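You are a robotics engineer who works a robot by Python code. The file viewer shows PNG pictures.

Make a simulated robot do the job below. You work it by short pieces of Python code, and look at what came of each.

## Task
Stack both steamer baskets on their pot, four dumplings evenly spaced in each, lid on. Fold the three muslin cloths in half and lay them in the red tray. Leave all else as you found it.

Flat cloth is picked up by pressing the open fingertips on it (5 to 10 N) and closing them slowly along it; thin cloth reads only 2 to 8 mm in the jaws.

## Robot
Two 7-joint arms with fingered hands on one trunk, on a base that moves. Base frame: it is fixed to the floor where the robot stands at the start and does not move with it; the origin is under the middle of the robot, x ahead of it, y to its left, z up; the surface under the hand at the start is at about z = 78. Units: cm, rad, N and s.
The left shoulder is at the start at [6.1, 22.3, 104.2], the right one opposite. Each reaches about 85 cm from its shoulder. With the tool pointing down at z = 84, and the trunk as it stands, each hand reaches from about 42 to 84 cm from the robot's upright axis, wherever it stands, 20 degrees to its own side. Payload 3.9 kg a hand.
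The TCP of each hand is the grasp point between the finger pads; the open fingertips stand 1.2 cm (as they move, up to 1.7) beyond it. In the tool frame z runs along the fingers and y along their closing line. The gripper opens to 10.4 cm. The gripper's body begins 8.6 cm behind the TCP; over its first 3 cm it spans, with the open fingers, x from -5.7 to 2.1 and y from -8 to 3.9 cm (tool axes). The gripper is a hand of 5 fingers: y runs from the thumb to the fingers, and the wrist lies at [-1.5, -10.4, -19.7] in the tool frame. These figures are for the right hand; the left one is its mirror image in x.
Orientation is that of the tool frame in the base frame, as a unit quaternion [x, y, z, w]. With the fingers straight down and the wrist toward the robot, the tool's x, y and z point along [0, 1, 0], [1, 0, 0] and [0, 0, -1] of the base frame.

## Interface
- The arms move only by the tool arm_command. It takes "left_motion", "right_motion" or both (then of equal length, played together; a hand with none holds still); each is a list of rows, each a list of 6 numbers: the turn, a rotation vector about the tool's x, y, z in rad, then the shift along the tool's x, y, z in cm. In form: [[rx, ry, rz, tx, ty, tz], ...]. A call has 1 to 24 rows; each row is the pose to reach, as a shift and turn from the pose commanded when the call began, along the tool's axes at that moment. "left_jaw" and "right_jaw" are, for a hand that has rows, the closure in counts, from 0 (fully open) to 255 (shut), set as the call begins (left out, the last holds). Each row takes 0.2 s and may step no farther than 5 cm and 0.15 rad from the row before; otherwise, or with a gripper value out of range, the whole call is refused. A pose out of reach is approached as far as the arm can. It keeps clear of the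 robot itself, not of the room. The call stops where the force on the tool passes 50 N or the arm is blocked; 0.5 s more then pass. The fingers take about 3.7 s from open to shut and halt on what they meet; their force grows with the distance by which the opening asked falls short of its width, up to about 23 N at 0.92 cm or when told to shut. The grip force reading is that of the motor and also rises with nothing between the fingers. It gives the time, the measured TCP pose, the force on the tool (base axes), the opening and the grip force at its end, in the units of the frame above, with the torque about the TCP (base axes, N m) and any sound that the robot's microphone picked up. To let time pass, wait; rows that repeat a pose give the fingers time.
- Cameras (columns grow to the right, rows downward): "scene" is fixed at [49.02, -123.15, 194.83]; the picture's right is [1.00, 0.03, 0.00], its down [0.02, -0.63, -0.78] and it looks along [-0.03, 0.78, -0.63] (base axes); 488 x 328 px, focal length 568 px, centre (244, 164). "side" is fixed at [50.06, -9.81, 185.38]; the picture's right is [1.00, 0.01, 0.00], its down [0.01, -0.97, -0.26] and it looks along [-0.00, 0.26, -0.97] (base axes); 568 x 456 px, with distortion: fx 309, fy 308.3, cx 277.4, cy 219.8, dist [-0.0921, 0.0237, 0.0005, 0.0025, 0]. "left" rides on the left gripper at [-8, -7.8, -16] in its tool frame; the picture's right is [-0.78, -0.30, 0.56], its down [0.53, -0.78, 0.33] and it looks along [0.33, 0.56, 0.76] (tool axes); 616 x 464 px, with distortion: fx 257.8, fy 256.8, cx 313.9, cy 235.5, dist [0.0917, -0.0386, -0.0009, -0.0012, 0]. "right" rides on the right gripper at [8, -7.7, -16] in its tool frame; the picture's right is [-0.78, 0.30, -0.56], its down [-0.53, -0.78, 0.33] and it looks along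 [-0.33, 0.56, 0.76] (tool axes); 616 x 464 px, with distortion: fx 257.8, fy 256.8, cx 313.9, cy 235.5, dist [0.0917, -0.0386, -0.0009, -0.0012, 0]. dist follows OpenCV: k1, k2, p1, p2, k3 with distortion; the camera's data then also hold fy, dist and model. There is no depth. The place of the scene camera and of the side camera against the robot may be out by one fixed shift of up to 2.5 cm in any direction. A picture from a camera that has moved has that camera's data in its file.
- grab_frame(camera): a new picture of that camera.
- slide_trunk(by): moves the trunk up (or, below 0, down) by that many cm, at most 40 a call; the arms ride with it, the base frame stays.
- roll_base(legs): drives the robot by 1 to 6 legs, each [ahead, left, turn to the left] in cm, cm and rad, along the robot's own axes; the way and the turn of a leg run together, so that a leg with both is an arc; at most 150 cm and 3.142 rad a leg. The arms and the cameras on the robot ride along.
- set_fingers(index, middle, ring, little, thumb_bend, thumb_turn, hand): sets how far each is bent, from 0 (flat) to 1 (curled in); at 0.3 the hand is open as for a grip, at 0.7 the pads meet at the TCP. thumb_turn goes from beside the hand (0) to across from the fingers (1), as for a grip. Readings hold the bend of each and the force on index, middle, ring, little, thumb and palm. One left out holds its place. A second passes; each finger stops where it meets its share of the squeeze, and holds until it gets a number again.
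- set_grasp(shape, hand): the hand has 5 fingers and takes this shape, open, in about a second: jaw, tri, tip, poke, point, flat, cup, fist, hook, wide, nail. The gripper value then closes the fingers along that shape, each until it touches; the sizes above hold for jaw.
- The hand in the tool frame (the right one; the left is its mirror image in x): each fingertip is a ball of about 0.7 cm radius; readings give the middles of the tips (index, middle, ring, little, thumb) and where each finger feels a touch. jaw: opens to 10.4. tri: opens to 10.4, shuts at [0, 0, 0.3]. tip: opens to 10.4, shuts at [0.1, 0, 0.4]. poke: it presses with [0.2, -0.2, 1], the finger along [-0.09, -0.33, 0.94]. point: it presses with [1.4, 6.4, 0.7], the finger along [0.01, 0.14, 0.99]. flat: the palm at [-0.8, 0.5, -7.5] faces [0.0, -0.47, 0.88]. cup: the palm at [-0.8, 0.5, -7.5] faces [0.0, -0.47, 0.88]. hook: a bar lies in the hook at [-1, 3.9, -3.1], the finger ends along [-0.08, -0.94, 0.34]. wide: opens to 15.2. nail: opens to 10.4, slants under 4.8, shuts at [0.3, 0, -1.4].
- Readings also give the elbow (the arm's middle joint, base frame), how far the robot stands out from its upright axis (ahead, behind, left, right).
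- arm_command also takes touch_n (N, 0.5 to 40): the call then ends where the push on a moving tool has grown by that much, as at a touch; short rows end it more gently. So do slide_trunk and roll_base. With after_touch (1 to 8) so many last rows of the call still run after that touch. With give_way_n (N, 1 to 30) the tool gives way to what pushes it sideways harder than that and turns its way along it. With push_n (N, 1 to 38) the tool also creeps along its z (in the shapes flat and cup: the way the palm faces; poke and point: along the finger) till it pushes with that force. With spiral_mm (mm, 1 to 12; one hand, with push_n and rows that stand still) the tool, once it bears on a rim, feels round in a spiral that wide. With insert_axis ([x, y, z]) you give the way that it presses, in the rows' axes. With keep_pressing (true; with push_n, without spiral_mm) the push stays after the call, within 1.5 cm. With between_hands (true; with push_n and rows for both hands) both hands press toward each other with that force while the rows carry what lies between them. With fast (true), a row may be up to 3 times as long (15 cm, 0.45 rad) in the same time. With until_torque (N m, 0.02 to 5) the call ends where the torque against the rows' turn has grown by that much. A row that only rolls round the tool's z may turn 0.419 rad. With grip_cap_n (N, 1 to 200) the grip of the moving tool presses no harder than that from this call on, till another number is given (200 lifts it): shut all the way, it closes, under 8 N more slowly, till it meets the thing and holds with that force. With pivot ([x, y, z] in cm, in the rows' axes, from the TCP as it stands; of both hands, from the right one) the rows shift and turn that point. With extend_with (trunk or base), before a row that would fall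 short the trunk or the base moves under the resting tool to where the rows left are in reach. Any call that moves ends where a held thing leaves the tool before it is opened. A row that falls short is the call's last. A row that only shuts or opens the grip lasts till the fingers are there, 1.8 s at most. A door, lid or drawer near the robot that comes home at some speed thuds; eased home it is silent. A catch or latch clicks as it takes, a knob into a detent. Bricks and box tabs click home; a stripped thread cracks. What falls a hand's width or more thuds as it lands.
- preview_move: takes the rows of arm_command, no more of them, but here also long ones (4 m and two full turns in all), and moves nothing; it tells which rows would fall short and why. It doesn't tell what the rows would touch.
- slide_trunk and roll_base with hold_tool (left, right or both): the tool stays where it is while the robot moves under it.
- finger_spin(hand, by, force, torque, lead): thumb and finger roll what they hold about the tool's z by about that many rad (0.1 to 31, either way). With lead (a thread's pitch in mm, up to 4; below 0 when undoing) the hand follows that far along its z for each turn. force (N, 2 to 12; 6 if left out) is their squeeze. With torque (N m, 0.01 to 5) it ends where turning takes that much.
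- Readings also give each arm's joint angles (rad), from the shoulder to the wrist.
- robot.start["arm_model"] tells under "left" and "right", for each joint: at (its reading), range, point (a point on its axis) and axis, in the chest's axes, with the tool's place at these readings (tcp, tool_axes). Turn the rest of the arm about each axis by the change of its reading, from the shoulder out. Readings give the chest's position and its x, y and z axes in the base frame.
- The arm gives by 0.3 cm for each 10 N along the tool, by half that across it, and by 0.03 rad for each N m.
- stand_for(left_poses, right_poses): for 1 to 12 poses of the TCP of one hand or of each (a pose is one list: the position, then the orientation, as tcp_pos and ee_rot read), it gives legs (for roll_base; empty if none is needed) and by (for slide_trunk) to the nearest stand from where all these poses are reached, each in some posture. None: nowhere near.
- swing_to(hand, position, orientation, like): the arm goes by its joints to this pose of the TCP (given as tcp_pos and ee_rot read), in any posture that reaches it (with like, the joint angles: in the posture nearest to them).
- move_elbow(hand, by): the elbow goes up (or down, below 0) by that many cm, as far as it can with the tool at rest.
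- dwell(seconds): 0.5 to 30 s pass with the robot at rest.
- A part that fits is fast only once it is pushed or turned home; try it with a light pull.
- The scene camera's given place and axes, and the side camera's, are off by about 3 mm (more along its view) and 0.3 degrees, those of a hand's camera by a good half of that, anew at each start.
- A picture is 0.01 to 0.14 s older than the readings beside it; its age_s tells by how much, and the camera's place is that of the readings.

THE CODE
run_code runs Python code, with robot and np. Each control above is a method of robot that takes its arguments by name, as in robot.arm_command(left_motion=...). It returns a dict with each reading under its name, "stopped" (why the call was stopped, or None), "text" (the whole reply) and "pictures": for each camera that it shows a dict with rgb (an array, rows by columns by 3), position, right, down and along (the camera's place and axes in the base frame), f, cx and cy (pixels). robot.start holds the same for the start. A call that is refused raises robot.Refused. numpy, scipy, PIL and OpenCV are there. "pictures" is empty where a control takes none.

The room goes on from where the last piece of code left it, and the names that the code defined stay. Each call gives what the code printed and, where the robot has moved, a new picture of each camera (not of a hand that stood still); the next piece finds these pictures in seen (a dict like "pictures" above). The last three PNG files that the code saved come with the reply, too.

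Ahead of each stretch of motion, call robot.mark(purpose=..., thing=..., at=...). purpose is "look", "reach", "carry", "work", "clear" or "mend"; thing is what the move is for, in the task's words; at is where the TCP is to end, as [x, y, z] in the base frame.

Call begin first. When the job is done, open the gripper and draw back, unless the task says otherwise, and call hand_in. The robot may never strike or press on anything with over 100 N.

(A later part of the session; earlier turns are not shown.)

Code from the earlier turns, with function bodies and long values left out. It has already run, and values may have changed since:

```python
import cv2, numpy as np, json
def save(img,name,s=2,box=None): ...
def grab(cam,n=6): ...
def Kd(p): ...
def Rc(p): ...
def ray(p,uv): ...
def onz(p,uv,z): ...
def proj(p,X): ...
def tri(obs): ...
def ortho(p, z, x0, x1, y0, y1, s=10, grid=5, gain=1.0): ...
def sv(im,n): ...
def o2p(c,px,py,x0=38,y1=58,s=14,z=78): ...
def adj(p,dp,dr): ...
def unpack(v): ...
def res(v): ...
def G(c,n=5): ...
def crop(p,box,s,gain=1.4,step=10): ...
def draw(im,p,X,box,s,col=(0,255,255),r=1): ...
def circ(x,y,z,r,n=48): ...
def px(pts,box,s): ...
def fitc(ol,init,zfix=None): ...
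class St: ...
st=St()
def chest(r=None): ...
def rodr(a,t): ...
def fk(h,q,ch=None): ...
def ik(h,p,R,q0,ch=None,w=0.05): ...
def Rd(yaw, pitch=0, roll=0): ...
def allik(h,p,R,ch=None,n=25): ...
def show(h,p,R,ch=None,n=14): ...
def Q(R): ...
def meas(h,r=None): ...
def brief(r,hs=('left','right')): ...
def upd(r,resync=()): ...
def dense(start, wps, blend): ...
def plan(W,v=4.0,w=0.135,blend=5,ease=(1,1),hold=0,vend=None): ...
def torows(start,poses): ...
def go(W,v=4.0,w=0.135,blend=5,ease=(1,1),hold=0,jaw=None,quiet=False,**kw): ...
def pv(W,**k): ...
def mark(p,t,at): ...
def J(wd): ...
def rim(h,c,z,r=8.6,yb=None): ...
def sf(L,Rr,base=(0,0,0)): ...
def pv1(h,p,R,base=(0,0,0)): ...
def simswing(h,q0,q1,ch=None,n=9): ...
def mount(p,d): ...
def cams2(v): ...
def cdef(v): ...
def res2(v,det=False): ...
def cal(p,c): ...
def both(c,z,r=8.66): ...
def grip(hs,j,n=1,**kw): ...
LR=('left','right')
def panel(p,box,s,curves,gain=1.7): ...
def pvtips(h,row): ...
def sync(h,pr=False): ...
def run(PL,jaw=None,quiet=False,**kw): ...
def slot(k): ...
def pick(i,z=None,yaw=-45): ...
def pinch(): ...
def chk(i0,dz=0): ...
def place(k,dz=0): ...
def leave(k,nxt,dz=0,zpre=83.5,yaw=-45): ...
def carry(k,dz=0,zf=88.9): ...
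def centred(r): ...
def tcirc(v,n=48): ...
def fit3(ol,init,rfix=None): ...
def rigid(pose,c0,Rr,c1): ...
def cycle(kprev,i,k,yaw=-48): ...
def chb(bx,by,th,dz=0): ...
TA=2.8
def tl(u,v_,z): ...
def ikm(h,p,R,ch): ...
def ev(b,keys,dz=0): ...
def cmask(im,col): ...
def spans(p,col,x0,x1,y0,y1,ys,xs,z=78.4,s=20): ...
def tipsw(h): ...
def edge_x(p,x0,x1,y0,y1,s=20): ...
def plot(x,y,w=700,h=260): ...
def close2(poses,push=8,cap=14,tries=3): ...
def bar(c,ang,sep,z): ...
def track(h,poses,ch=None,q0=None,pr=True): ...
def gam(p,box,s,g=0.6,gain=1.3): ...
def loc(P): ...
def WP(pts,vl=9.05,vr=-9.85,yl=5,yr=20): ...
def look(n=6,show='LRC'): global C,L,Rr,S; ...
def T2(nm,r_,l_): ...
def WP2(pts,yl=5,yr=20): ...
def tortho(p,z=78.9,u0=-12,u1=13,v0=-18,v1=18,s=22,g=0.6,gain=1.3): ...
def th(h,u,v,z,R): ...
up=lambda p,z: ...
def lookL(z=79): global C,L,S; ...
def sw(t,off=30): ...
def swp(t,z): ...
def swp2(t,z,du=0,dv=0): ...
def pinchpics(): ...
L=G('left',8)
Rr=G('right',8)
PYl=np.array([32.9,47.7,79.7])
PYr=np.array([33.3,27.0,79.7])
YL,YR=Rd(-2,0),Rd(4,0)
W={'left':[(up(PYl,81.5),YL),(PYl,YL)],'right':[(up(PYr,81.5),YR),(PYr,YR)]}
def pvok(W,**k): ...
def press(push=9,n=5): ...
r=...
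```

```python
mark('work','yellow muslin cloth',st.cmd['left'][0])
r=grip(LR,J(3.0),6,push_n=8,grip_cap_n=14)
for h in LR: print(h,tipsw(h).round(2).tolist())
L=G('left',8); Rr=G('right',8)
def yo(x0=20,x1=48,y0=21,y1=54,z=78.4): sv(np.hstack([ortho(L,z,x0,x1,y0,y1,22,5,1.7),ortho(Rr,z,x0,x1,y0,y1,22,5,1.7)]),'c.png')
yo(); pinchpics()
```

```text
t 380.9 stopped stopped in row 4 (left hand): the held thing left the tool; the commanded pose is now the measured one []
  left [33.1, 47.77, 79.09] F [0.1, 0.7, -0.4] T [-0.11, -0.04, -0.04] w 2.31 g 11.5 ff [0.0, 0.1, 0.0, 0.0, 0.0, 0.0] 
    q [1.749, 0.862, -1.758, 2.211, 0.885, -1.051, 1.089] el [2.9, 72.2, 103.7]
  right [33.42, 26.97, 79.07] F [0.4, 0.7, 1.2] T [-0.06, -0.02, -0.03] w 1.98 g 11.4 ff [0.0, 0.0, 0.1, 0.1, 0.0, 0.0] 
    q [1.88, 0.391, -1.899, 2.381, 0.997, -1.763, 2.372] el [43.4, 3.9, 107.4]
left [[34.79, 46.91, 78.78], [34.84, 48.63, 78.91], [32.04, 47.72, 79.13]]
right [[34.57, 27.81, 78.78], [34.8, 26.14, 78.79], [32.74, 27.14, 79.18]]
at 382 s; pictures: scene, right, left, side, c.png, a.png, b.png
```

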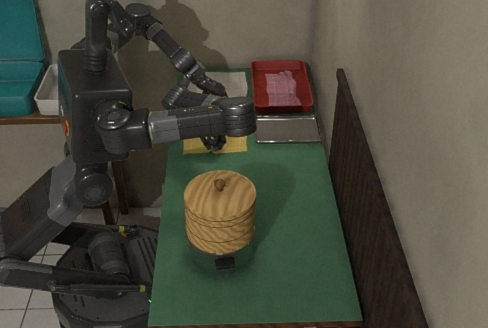

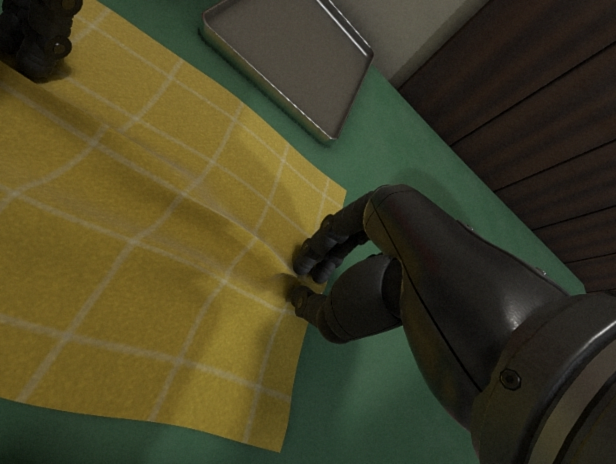

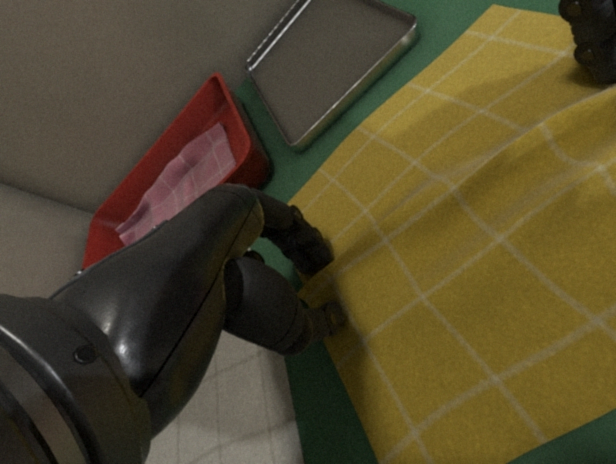

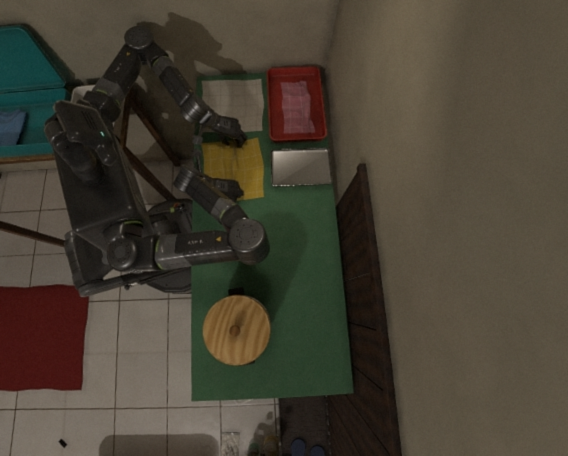

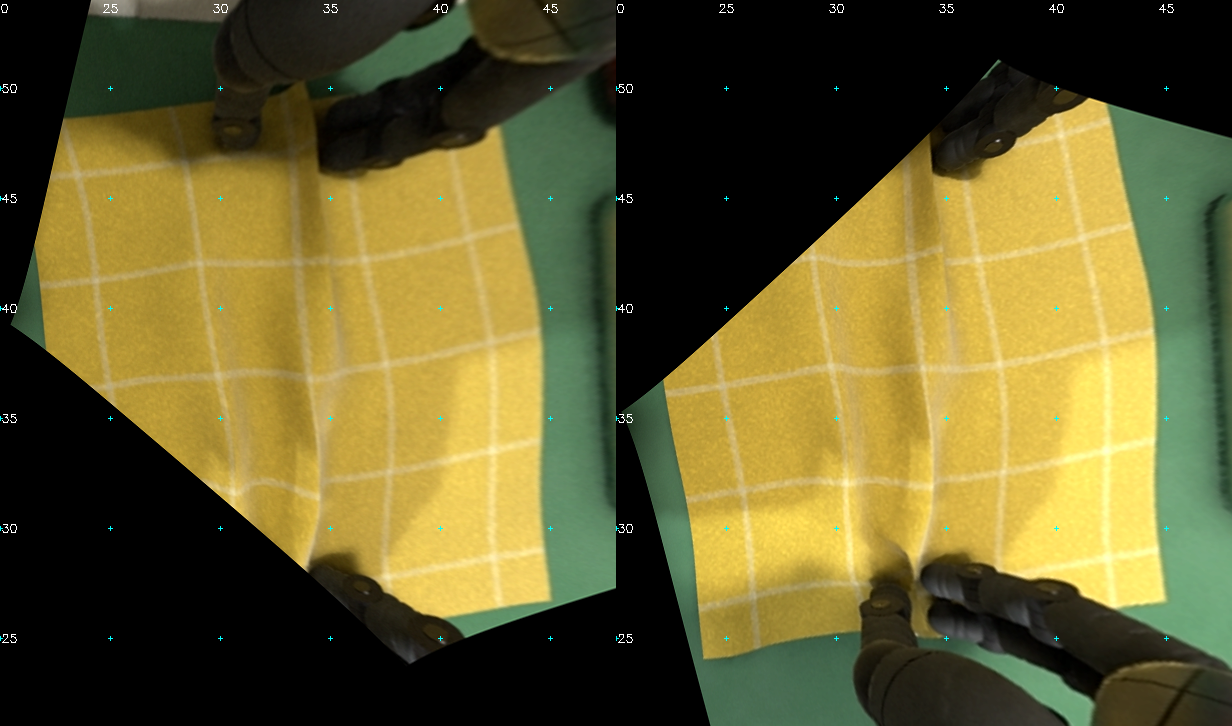

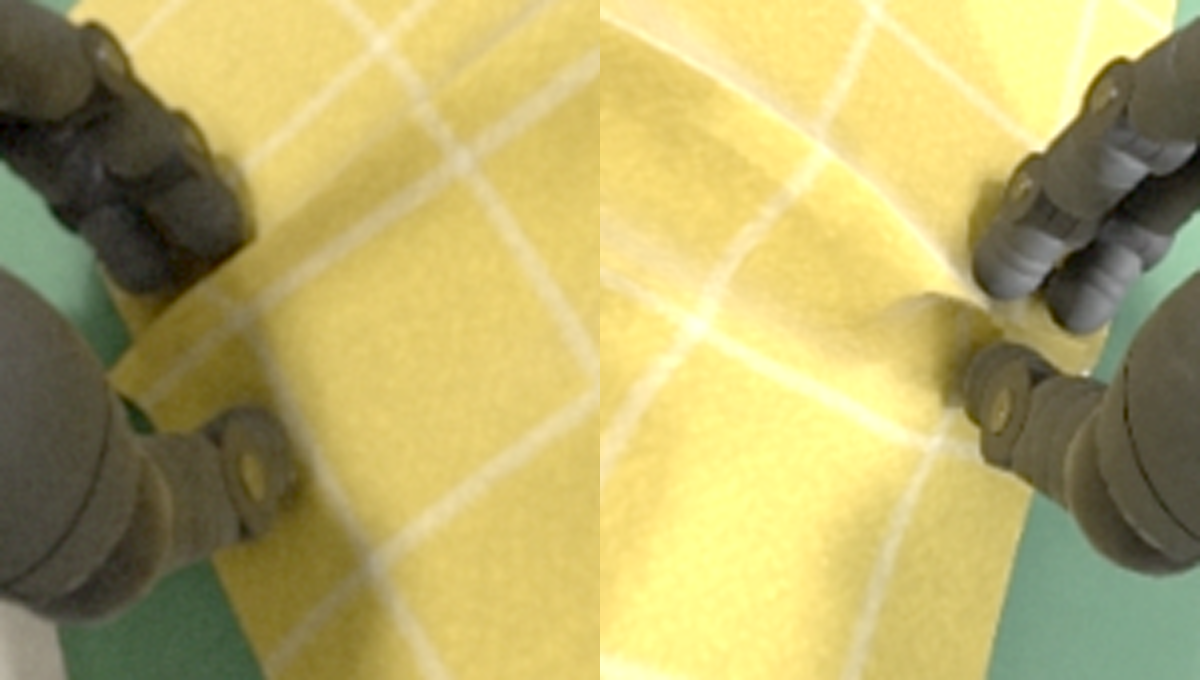

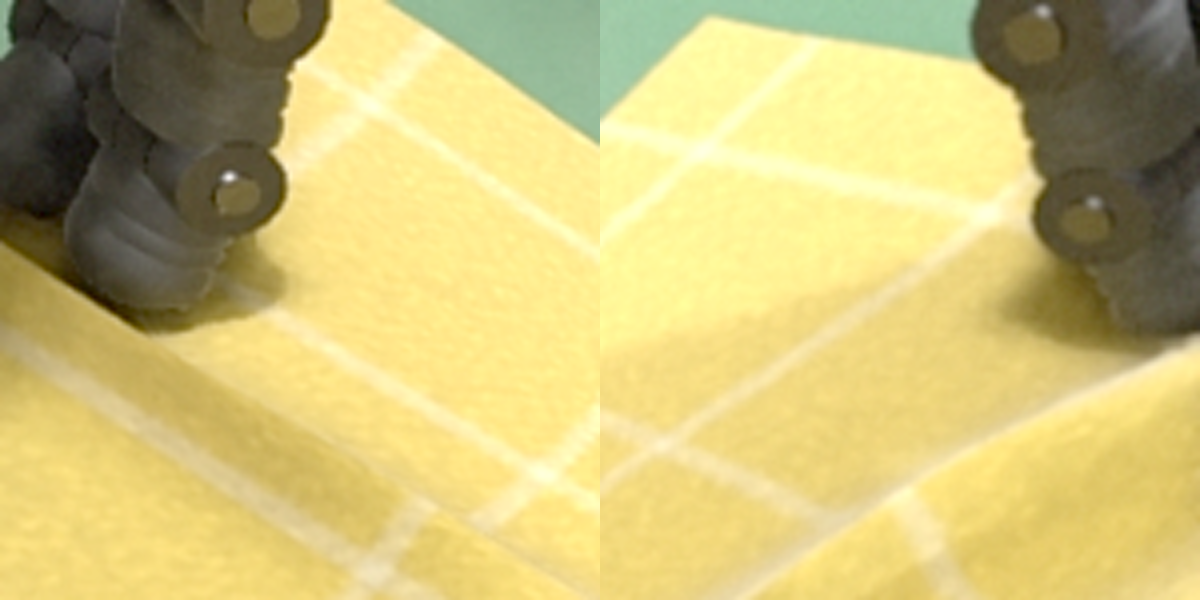

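```python
for h in LR: print(h,pvtips(h,[0.]*6).round(2).tolist(),st.cmd[h][0])
L=G('left',16); Rr=G('right',16)
sv(np.hstack([ortho(L,78.4,26,40,43,52,50,1,2.0),ortho(Rr,78.4,27,41,23,32,50,1,2.0)]),'a.png')
sv(np.hstack([gam(L,(280,200,420,360),5,1.0,1.8),gam(Rr,(220,200,360,360),5,1.0,1.8)]),'b.png')
```

```text
left [[35.2, 46.7, 78.7], [35.3, 48.5, 78.7], [32.4, 50.2, 84.6], [32.4, 51.4, 85.2], [30.8, 47.8, 78.7]] [33.12 47.7  79.14]
right [[34.3, 27.9, 78.6], [34.7, 26.2, 78.7], [33.1, 24.5, 85.3], [33.0, 23.3, 85.8], [32.3, 26.9, 78.8]] [33.4  27.01 79.  ]
at 382 s; pictures: scene, side, a.png, b.png
```

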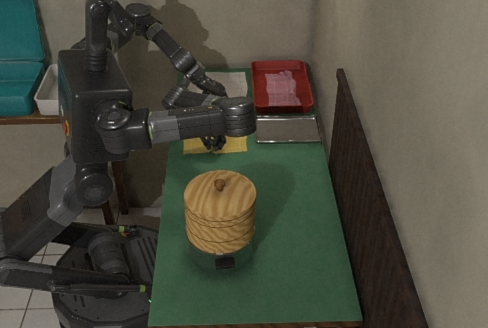

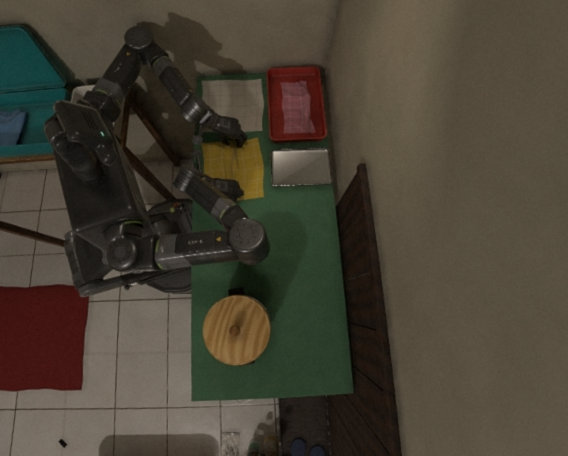

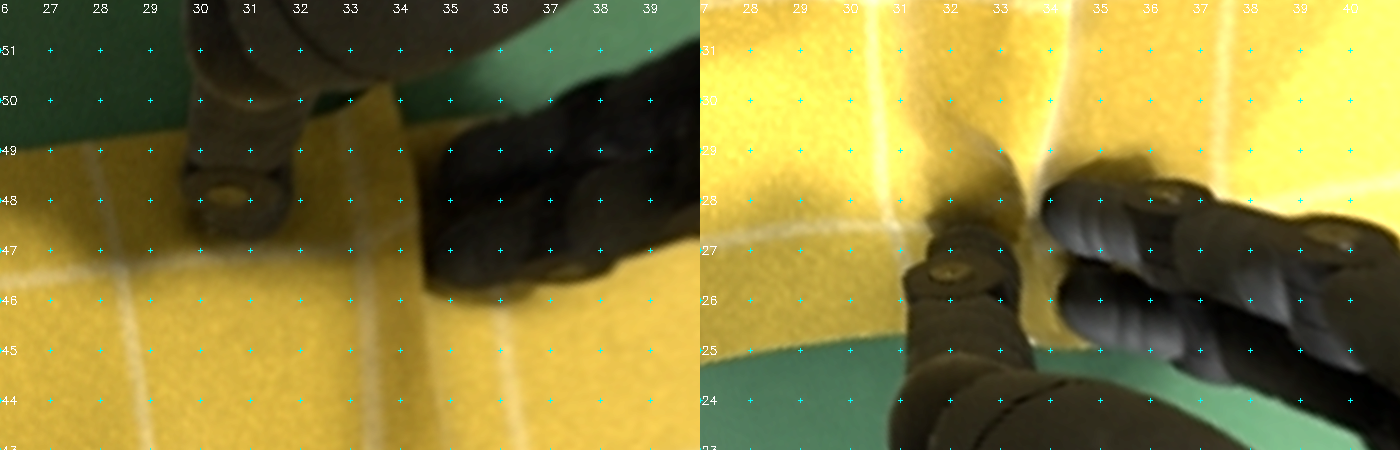

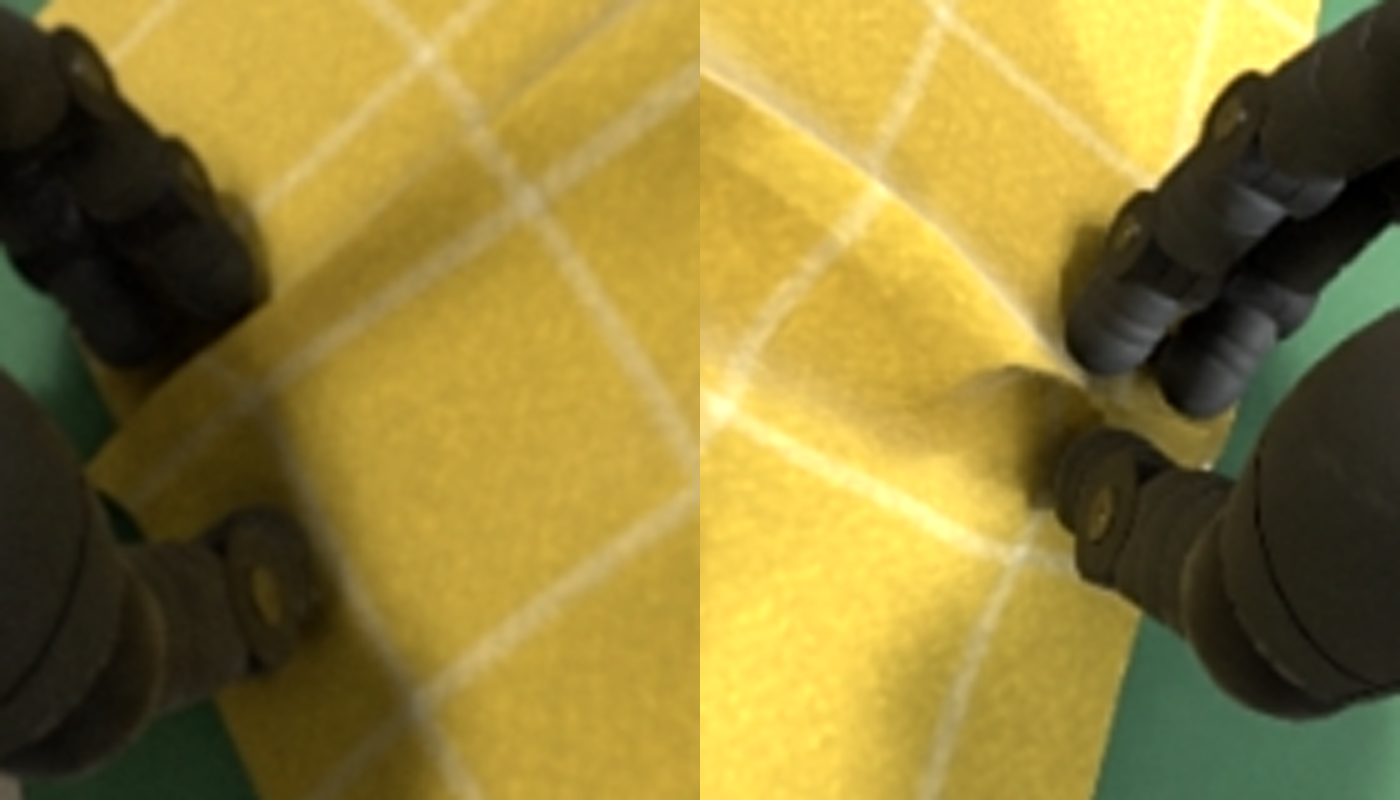

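```python
mark('mend','yellow muslin cloth',[35,27,79.2])
p=st.cmd['right'][0]
r=go({'right':[(up(p,79.9),YR)]},v=0.9,quiet=True)
r=go({'right':[(np.array([35.0,27.2,80.0]),YR)]},v=0.35,ease=(0,0),hold=1,jaw=J(4.4))
for h in LR: print(h,pvtips(h,[0.]*6).round(2).tolist(),st.cmd[h][0])
L=G('left',12); Rr=G('right',12)
sv(np.hstack([ortho(L,78.4,26,40,43,52,50,1,2.0),ortho(Rr,78.4,27,41,23,32,50,1,2.0)]),'a.png'); yo()
```

```text
t 384.4 stopped None []
  right [34.98, 27.19, 80.07] F [0.1, 0.0, 0.0] T [-0.01, 0.03, 0.0] w 4.14 g 0.1 ff [0.0, 0.0, 0.0, 0.0, 0.1, 0.1] 
    q [1.901, 0.431, -1.876, 2.351, 1.011, -1.737, 2.302] el [43.4, 2.6, 108.0]
left [[35.3, 46.7, 78.7], [35.4, 48.4, 78.7], [32.5, 50.2, 84.5], [32.4, 51.4, 85.2], [30.8, 47.8, 78.7]] [33.12 47.7  79.14]
right [[37.8, 28.3, 79.6], [38.0, 26.5, 79.6], [34.5, 24.6, 85.6], [34.5, 23.4, 86.2], [32.0, 27.0, 79.7]] [35.  27.2 80. ]
at 384 s; pictures: scene, right, side, a.png, c.png
```

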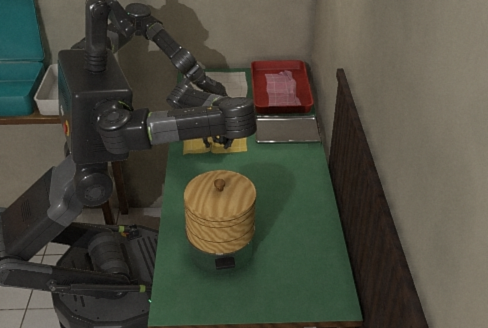

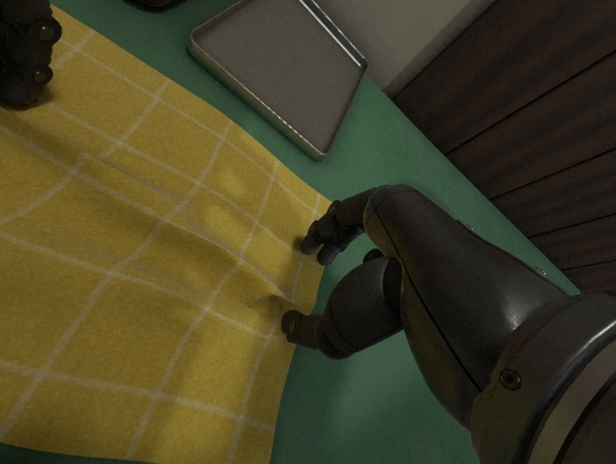

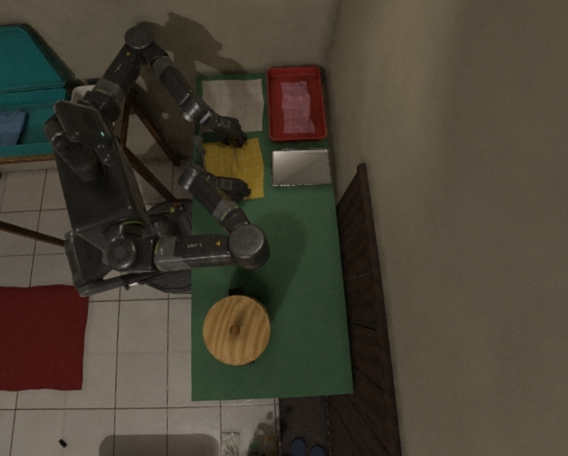

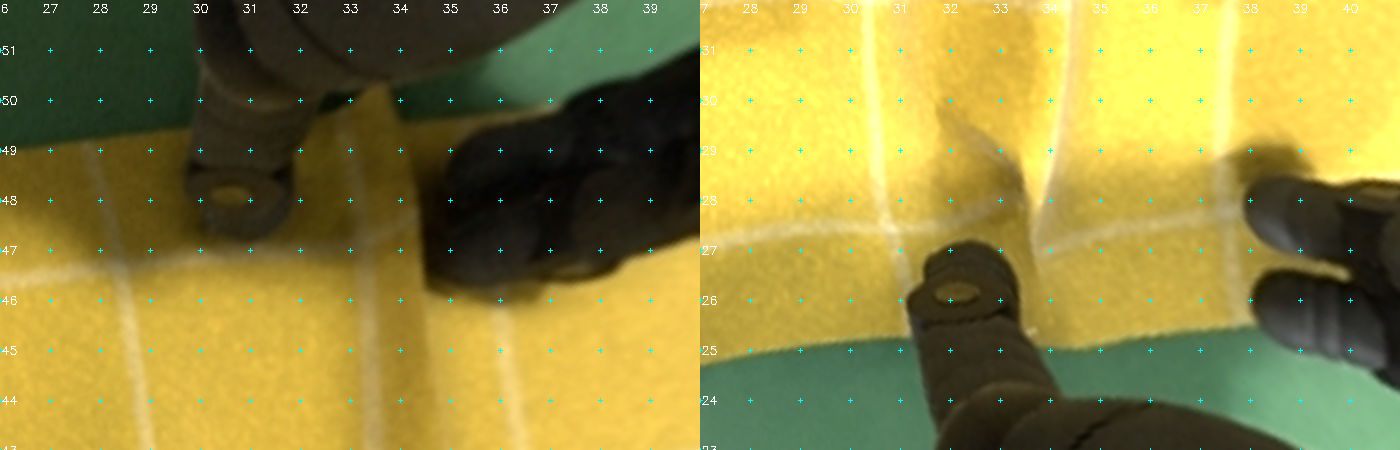

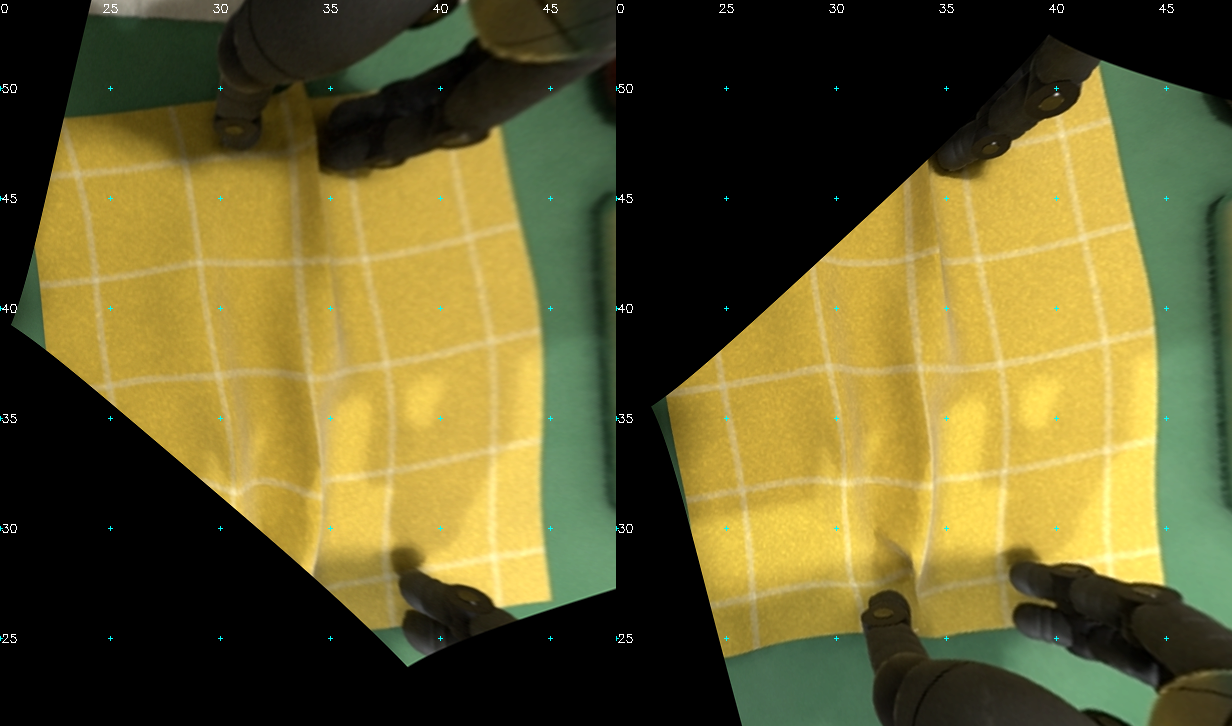

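```python
mark('work','yellow muslin cloth',st.cmd['left'][0])
r=go({'left':[(st.cmd['left'][0],YL)],'right':[(np.array([35.05,27.2,79.4]),YR)]},v=0.7,hold=3,push_n=7)
r=close2({'left':(st.cmd['left'][0],YL),'right':(st.cmd['right'][0],YR)},push=7,cap=14)
for h in LR: print(h,pvtips(h,[0.]*6).round(2).tolist(),st.cmd[h][0])
L=G('left',12); Rr=G('right',12)
pinchpics(); yo()
```

```text
t 385.8 stopped None []
  left [33.16, 47.72, 79.13] F [0.5, 0.0, 8.8] T [-0.12, 0.13, -0.06] w 3.17 g 0.1 ff [0.0, 0.0, 0.0, 0.0, 1.7, 0.0] 
    q [1.751, 0.855, -1.758, 2.206, 0.885, -1.058, 1.087] el [3.2, 72.1, 103.7]
  right [35.1, 27.17, 79.17] F [-0.4, -0.8, 7.7] T [-0.08, 0.08, -0.02] w 4.42 g 0.1 ff [0.0, 0.0, 0.1, 0.1, 0.0, 0.0] 
    q [1.878, 0.433, -1.894, 2.342, 0.977, -1.728, 2.302] el [43.5, 2.6, 107.3]
t 387.5 stopped None []
  left [33.2, 47.77, 79.2] F [2.2, -0.4, 5.7] T [-0.05, -0.01, -0.05] w 1.3 g 5.2 ff [0.0, 0.0, 0.1, 0.1, 0.3, 0.0] 
    q [1.751, 0.855, -1.756, 2.208, 0.885, -1.059, 1.087] el [3.1, 72.2, 103.7]
  right [35.14, 27.24, 79.05] F [2.0, 1.4, 3.9] T [-0.08, -0.02, -0.07] w 2.49 g 13.6 ff [0.0, 0.0, 0.1, 0.0, 0.1, 0.1] 
    q [1.876, 0.429, -1.897, 2.342, 0.972, -1.731, 2.304] el [43.5, 2.7, 107.2]
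left [-0.89, 1.65, 0.42] [0.82, 0.42, 0.5] [0.07, -2.02, 0.22]
right [0.87, 1.72, 0.31] [-0.96, 0.79, 0.14] [0.17, -1.31, -0.06]
left [[34.0, 46.9, 78.8], [33.1, 48.7, 78.8], [32.5, 50.2, 85.3], [32.5, 51.3, 85.8], [32.5, 47.4, 79.0]] [33.09 47.7  78.89]
right [[35.8, 28.0, 78.7], [35.4, 26.4, 78.6], [34.7, 24.7, 85.4], [34.7, 23.5, 85.9], [34.2, 27.3, 78.8]] [35.05 27.17 78.9 ]
at 389 s; pictures: scene, right, left, side, a.png, b.png, c.png
```

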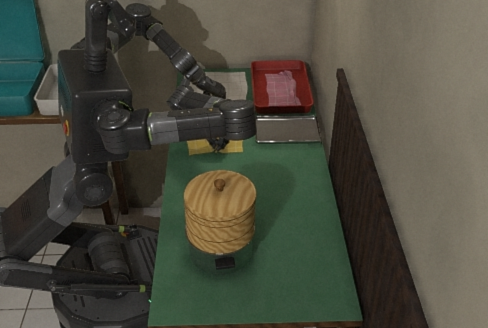

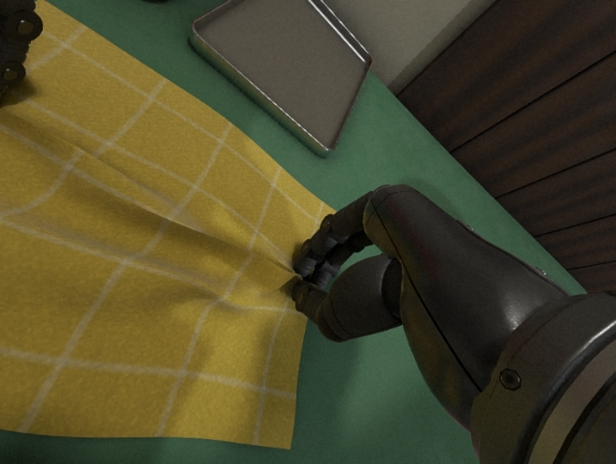

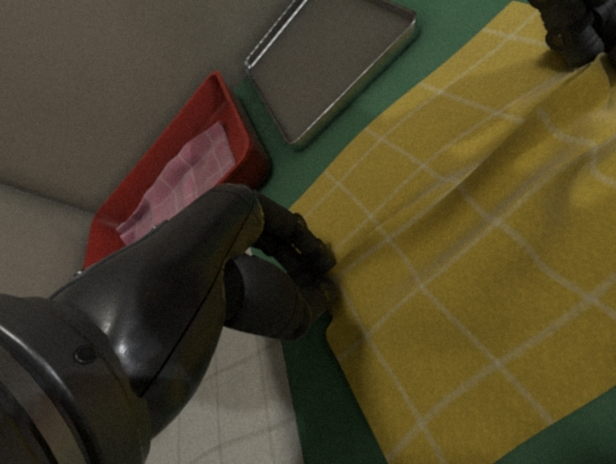

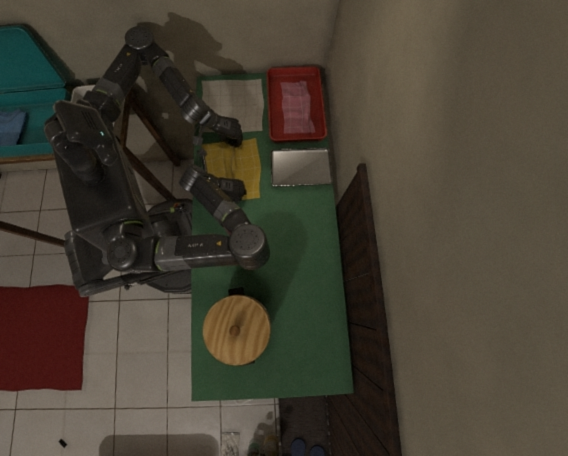

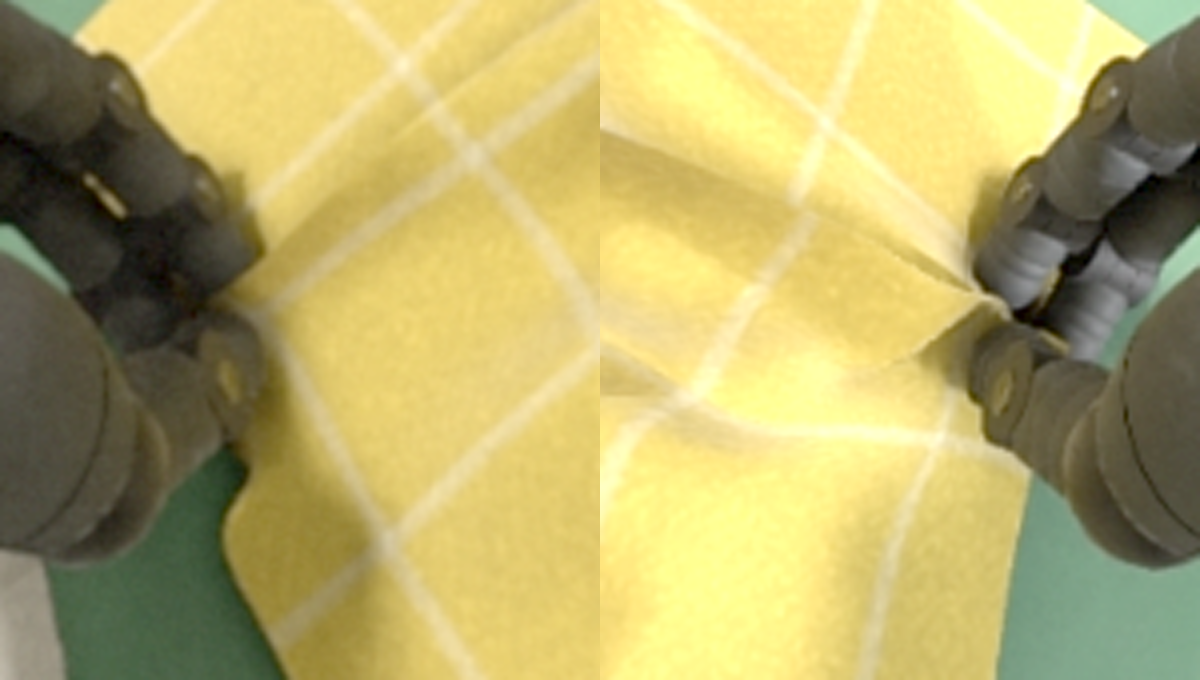

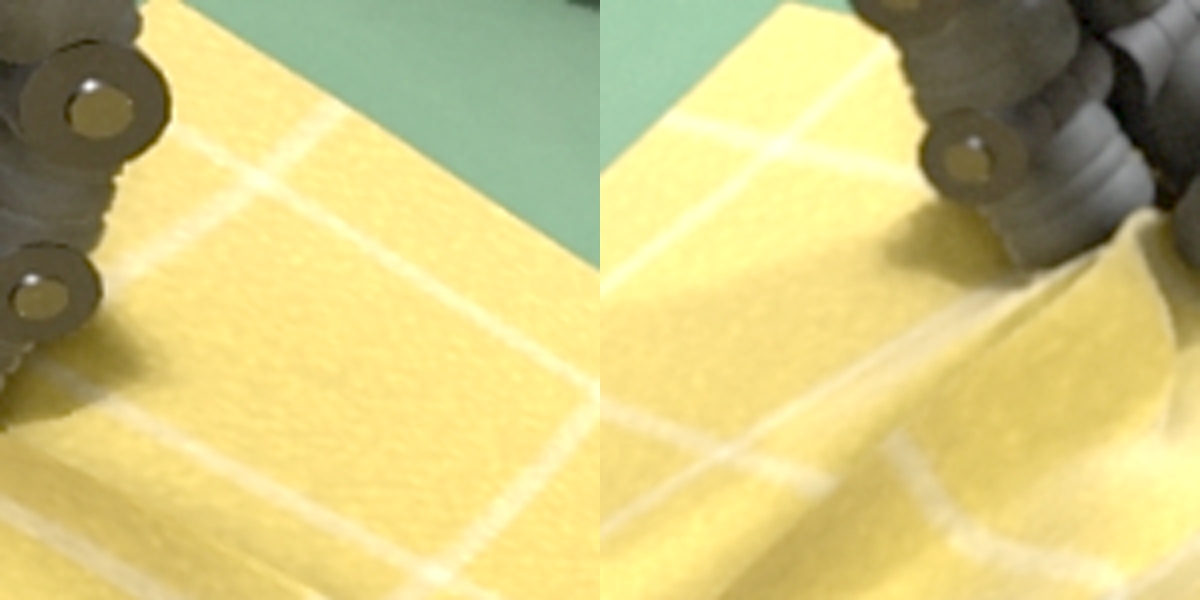

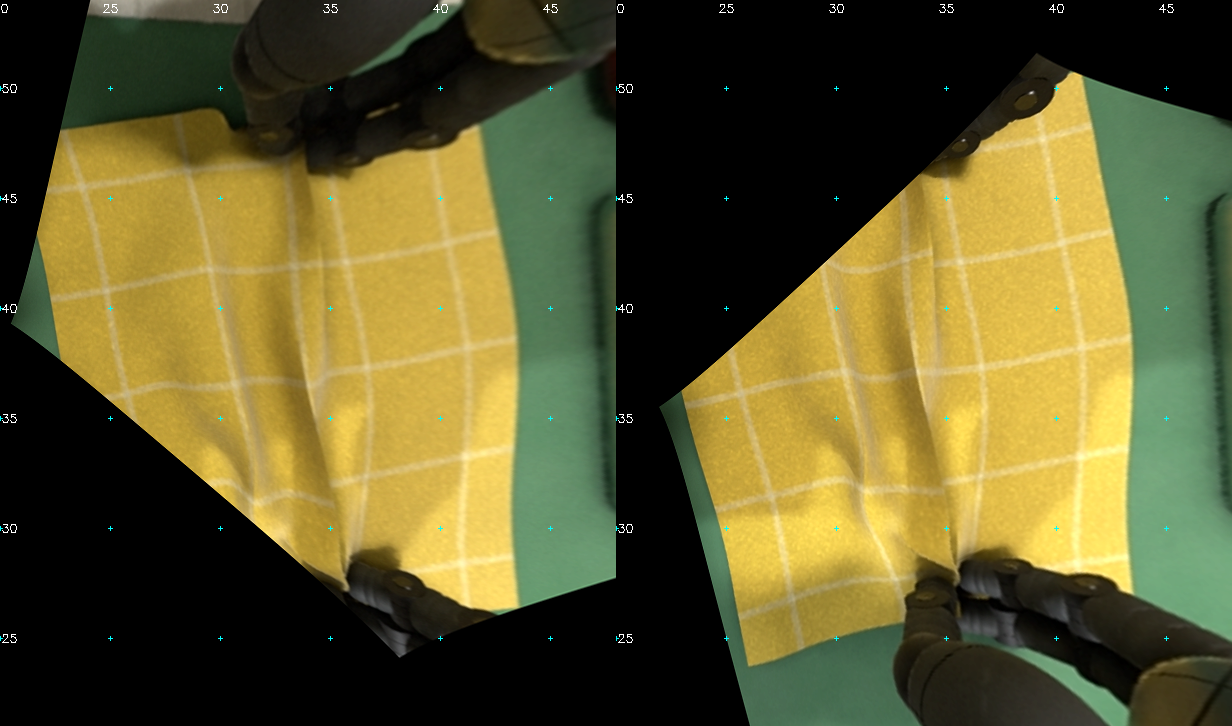

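```python
pl,pr_=st.cmd['left'][0],st.cmd['right'][0]
W={'left':[(up(pl,82),YL),(np.array([34.0,47.9,88]),YL)],'right':[(up(pr_,82),YR),(np.array([35.6,27.35,88]),Rd(6,0))]}
for h in LR: track(h,W[h])
mark('carry','yellow muslin cloth',tl(1,10,81))
if pvok(W): r=go(W,v=[1.2,2],blend=1.5,hold=1)
L=G('left',12); Rr=G('right',12); S=G('side',12); C=G('scene',12)
sv(gam(L,(270,0,616,464),2.2,0.8,1.6),'a.png'); sv(gam(Rr,(0,0,346,464),2.2,0.8,1.6),'b.png')
```

```text
left [33.1 47.7 82. ] err 0.00 q [ 1.81  0.87 -1.72  2.22  0.98 -1.08  1.05] pts [[2.8, 72.2, 105.2], [22.7, 49.6, 101.7]]
left [34.  47.9 88. ] err 0.00 q [ 1.93  0.86 -1.65  2.18  1.18 -1.15  0.97] pts [[3.0, 71.9, 108.1], [23.6, 49.8, 107.7]]
right [35.  27.2 82. ] err 0.00 q [ 1.93  0.44 -1.83  2.35  1.07 -1.75  2.27] pts [[43.4, 2.2, 109.0], [24.7, 24.9, 101.7]]
right [35.6 27.4 88. ] err 0.00 q [ 2.05  0.49 -1.7   2.34  1.23 -1.76  2.15] pts [[42.7, 0.4, 112.5], [25.4, 24.8, 107.7]]
every row is in reach
t 390.9 stopped None []
  left [34.04, 47.95, 88.05] F [-0.2, 0.4, -0.4] T [-0.1, -0.06, -0.05] w 0.15 g 13.6 ff [0.0, 0.0, 0.1, 0.0, 0.1, 0.0] 
    q [1.936, 0.852, -1.649, 2.183, 1.178, -1.15, 0.979] el [3.0, 71.9, 108.3]
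  right [35.58, 27.35, 88.0] F [0.0, 0.6, 0.4] T [-0.06, 0.06, -0.02] w 0.37 g 14.0 ff [0.0, 0.1, 0.0, 0.1, 0.1, 0.0] 
    q [2.053, 0.489, -1.705, 2.346, 1.234, -1.761, 2.152] el [42.5, 0.4, 112.8]
at 392 s; pictures: scene, right, left, side, a.png, b.png
```

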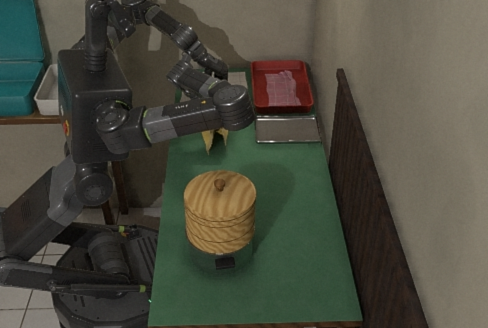

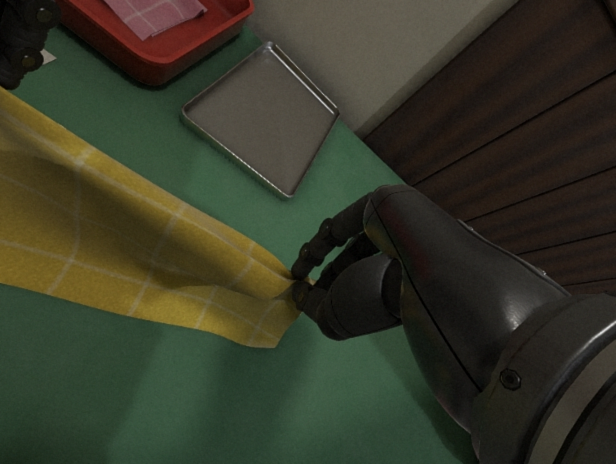

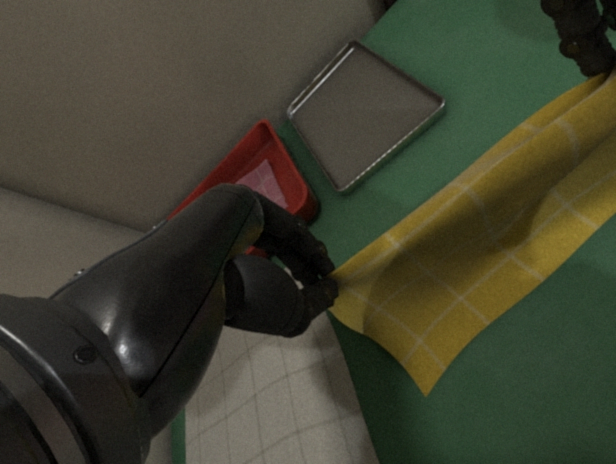

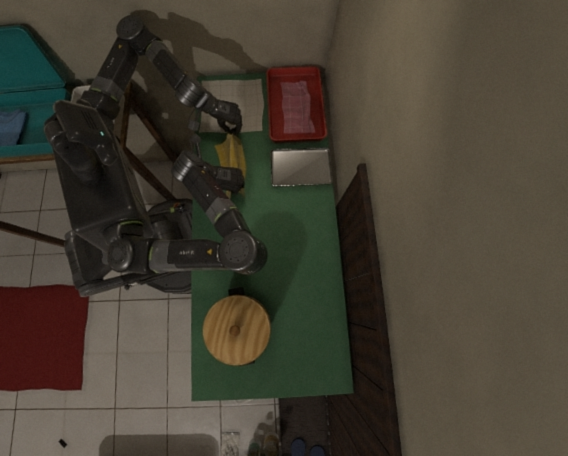

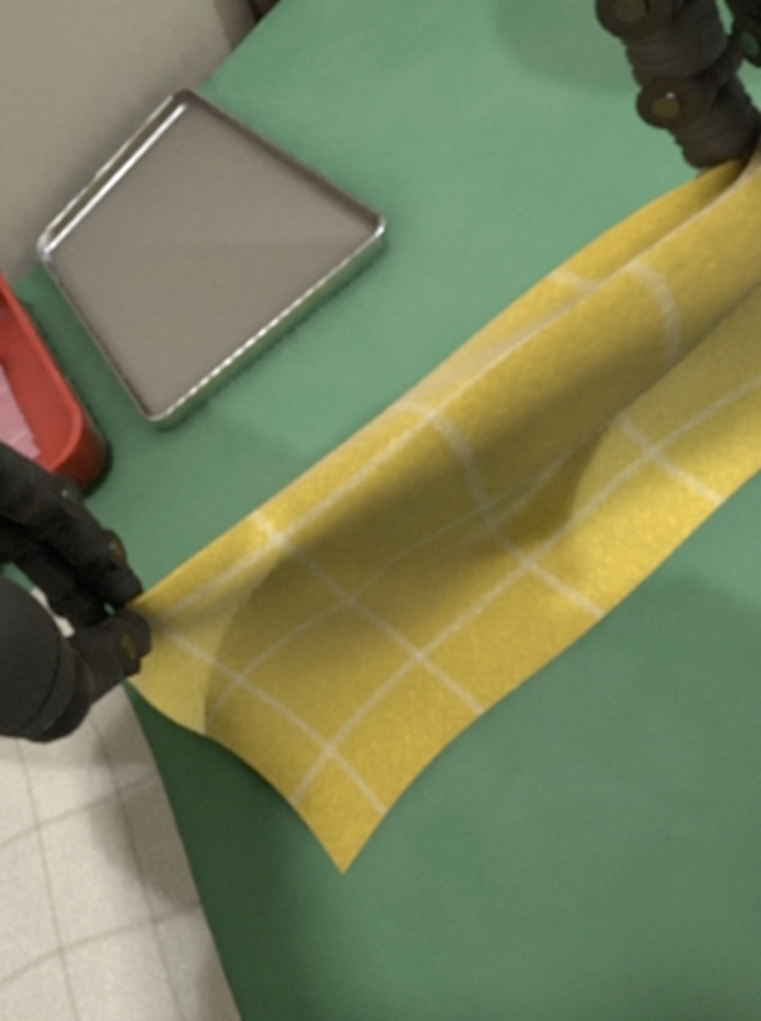

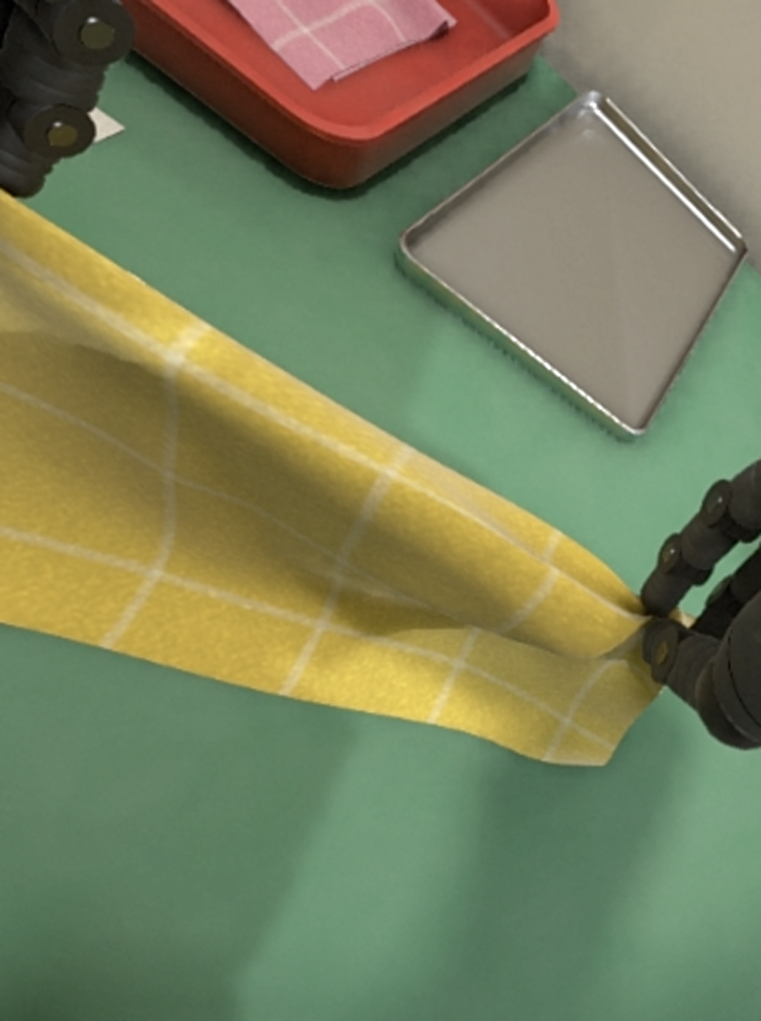

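```python
SEP=20.6
W={'left':[],'right':[]}
for c,ang,z,yl,yr,pt in (((37.5,39.5),4,94,-2,6,0),((44,49),3,97.8,-2,7,3),((49.5,63),TA,97.8,-2,7,6)):
    a,b=bar(c,ang,SEP,z); W['left'].append((a,Rd(yl,pt))); W['right'].append((b,Rd(yr,pt)))
for h in LR: track(h,W[h])
if pvok(W): r=go(W,v=2.6,blend=5,hold=2)
bs=(255,45,330,135); bc=(240,20,315,110)
L=G('left',12); Rr=G('right',12); S=G('side',16); C=G('scene',16)
bl=(270,0,616,464); br=(0,0,346,464)
sv(gam(L,bl,2.5,0.7,1.6),'a.png'); sv(gam(Rr,br,2.5,0.7,1.6),'b.png'); sv(np.hstack([gam(S,bs,8),gam(C,bc,8)]),'c.png')
```

```text
left [36.8 49.8 94. ] err 0.00 q [ 2.02  0.82 -1.58  2.02  1.37 -1.19  0.81] pts [[3.6, 71.3, 110.5], [26.4, 51.6, 113.7]]
left [43.5 59.3 97.8] err 0.00 q [ 2.    0.8  -1.52  1.62  1.49 -1.13  0.41] pts [[4.2, 71.1, 110.2], [32.1, 61.2, 117.0]]
left [49.  73.3 97.8] err 0.00 q [ 1.9   0.69 -1.42  1.    1.66 -1.1  -0.17] pts [[7.9, 69.7, 108.4], [36.6, 75.2, 116.3]]
right [38.2 29.2 94. ] err 0.00 q [ 2.14  0.49 -1.61  2.19  1.34 -1.76  1.97] pts [[41.9, -0.3, 115.3], [28.0, 26.6, 113.7]]
right [44.5 38.7 97.8] err 0.00 q [ 2.16  0.28 -1.63  1.75  1.27 -1.68  1.72] pts [[40.8, 6.5, 116.6], [33.3, 35.8, 116.9]]
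right [50.  52.7 97.8] err 0.00 q [ 2.09 -0.15 -1.69  1.    1.19 -1.51  1.45] pts [[35.9, 19.5, 114.4], [37.8, 49.7, 116.3]]
every row is in reach
t 396.3 stopped None []
  left [49.03, 73.29, 97.82] F [-0.1, 0.4, -0.3] T [-0.08, -0.04, -0.04] w 0.15 g 14.0 ff [0.0, 0.1, 0.1, 0.0, 0.1, 0.0] 
    q [1.92, 0.696, -1.456, 1.018, 1.67, -1.084, -0.15] el [7.5, 69.8, 108.9]
  right [50.01, 52.8, 97.73] F [0.1, 0.4, 0.3] T [-0.05, 0.07, -0.02] w 0.37 g 13.9 ff [0.0, 0.1, 0.0, 0.0, 0.0, 0.1] 
    q [2.047, -0.131, -1.62, 1.019, 1.121, -1.557, 1.44] el [36.2, 19.3, 113.5]
at 405 s; pictures: scene, right, left, side, a.png, b.png, c.png
```

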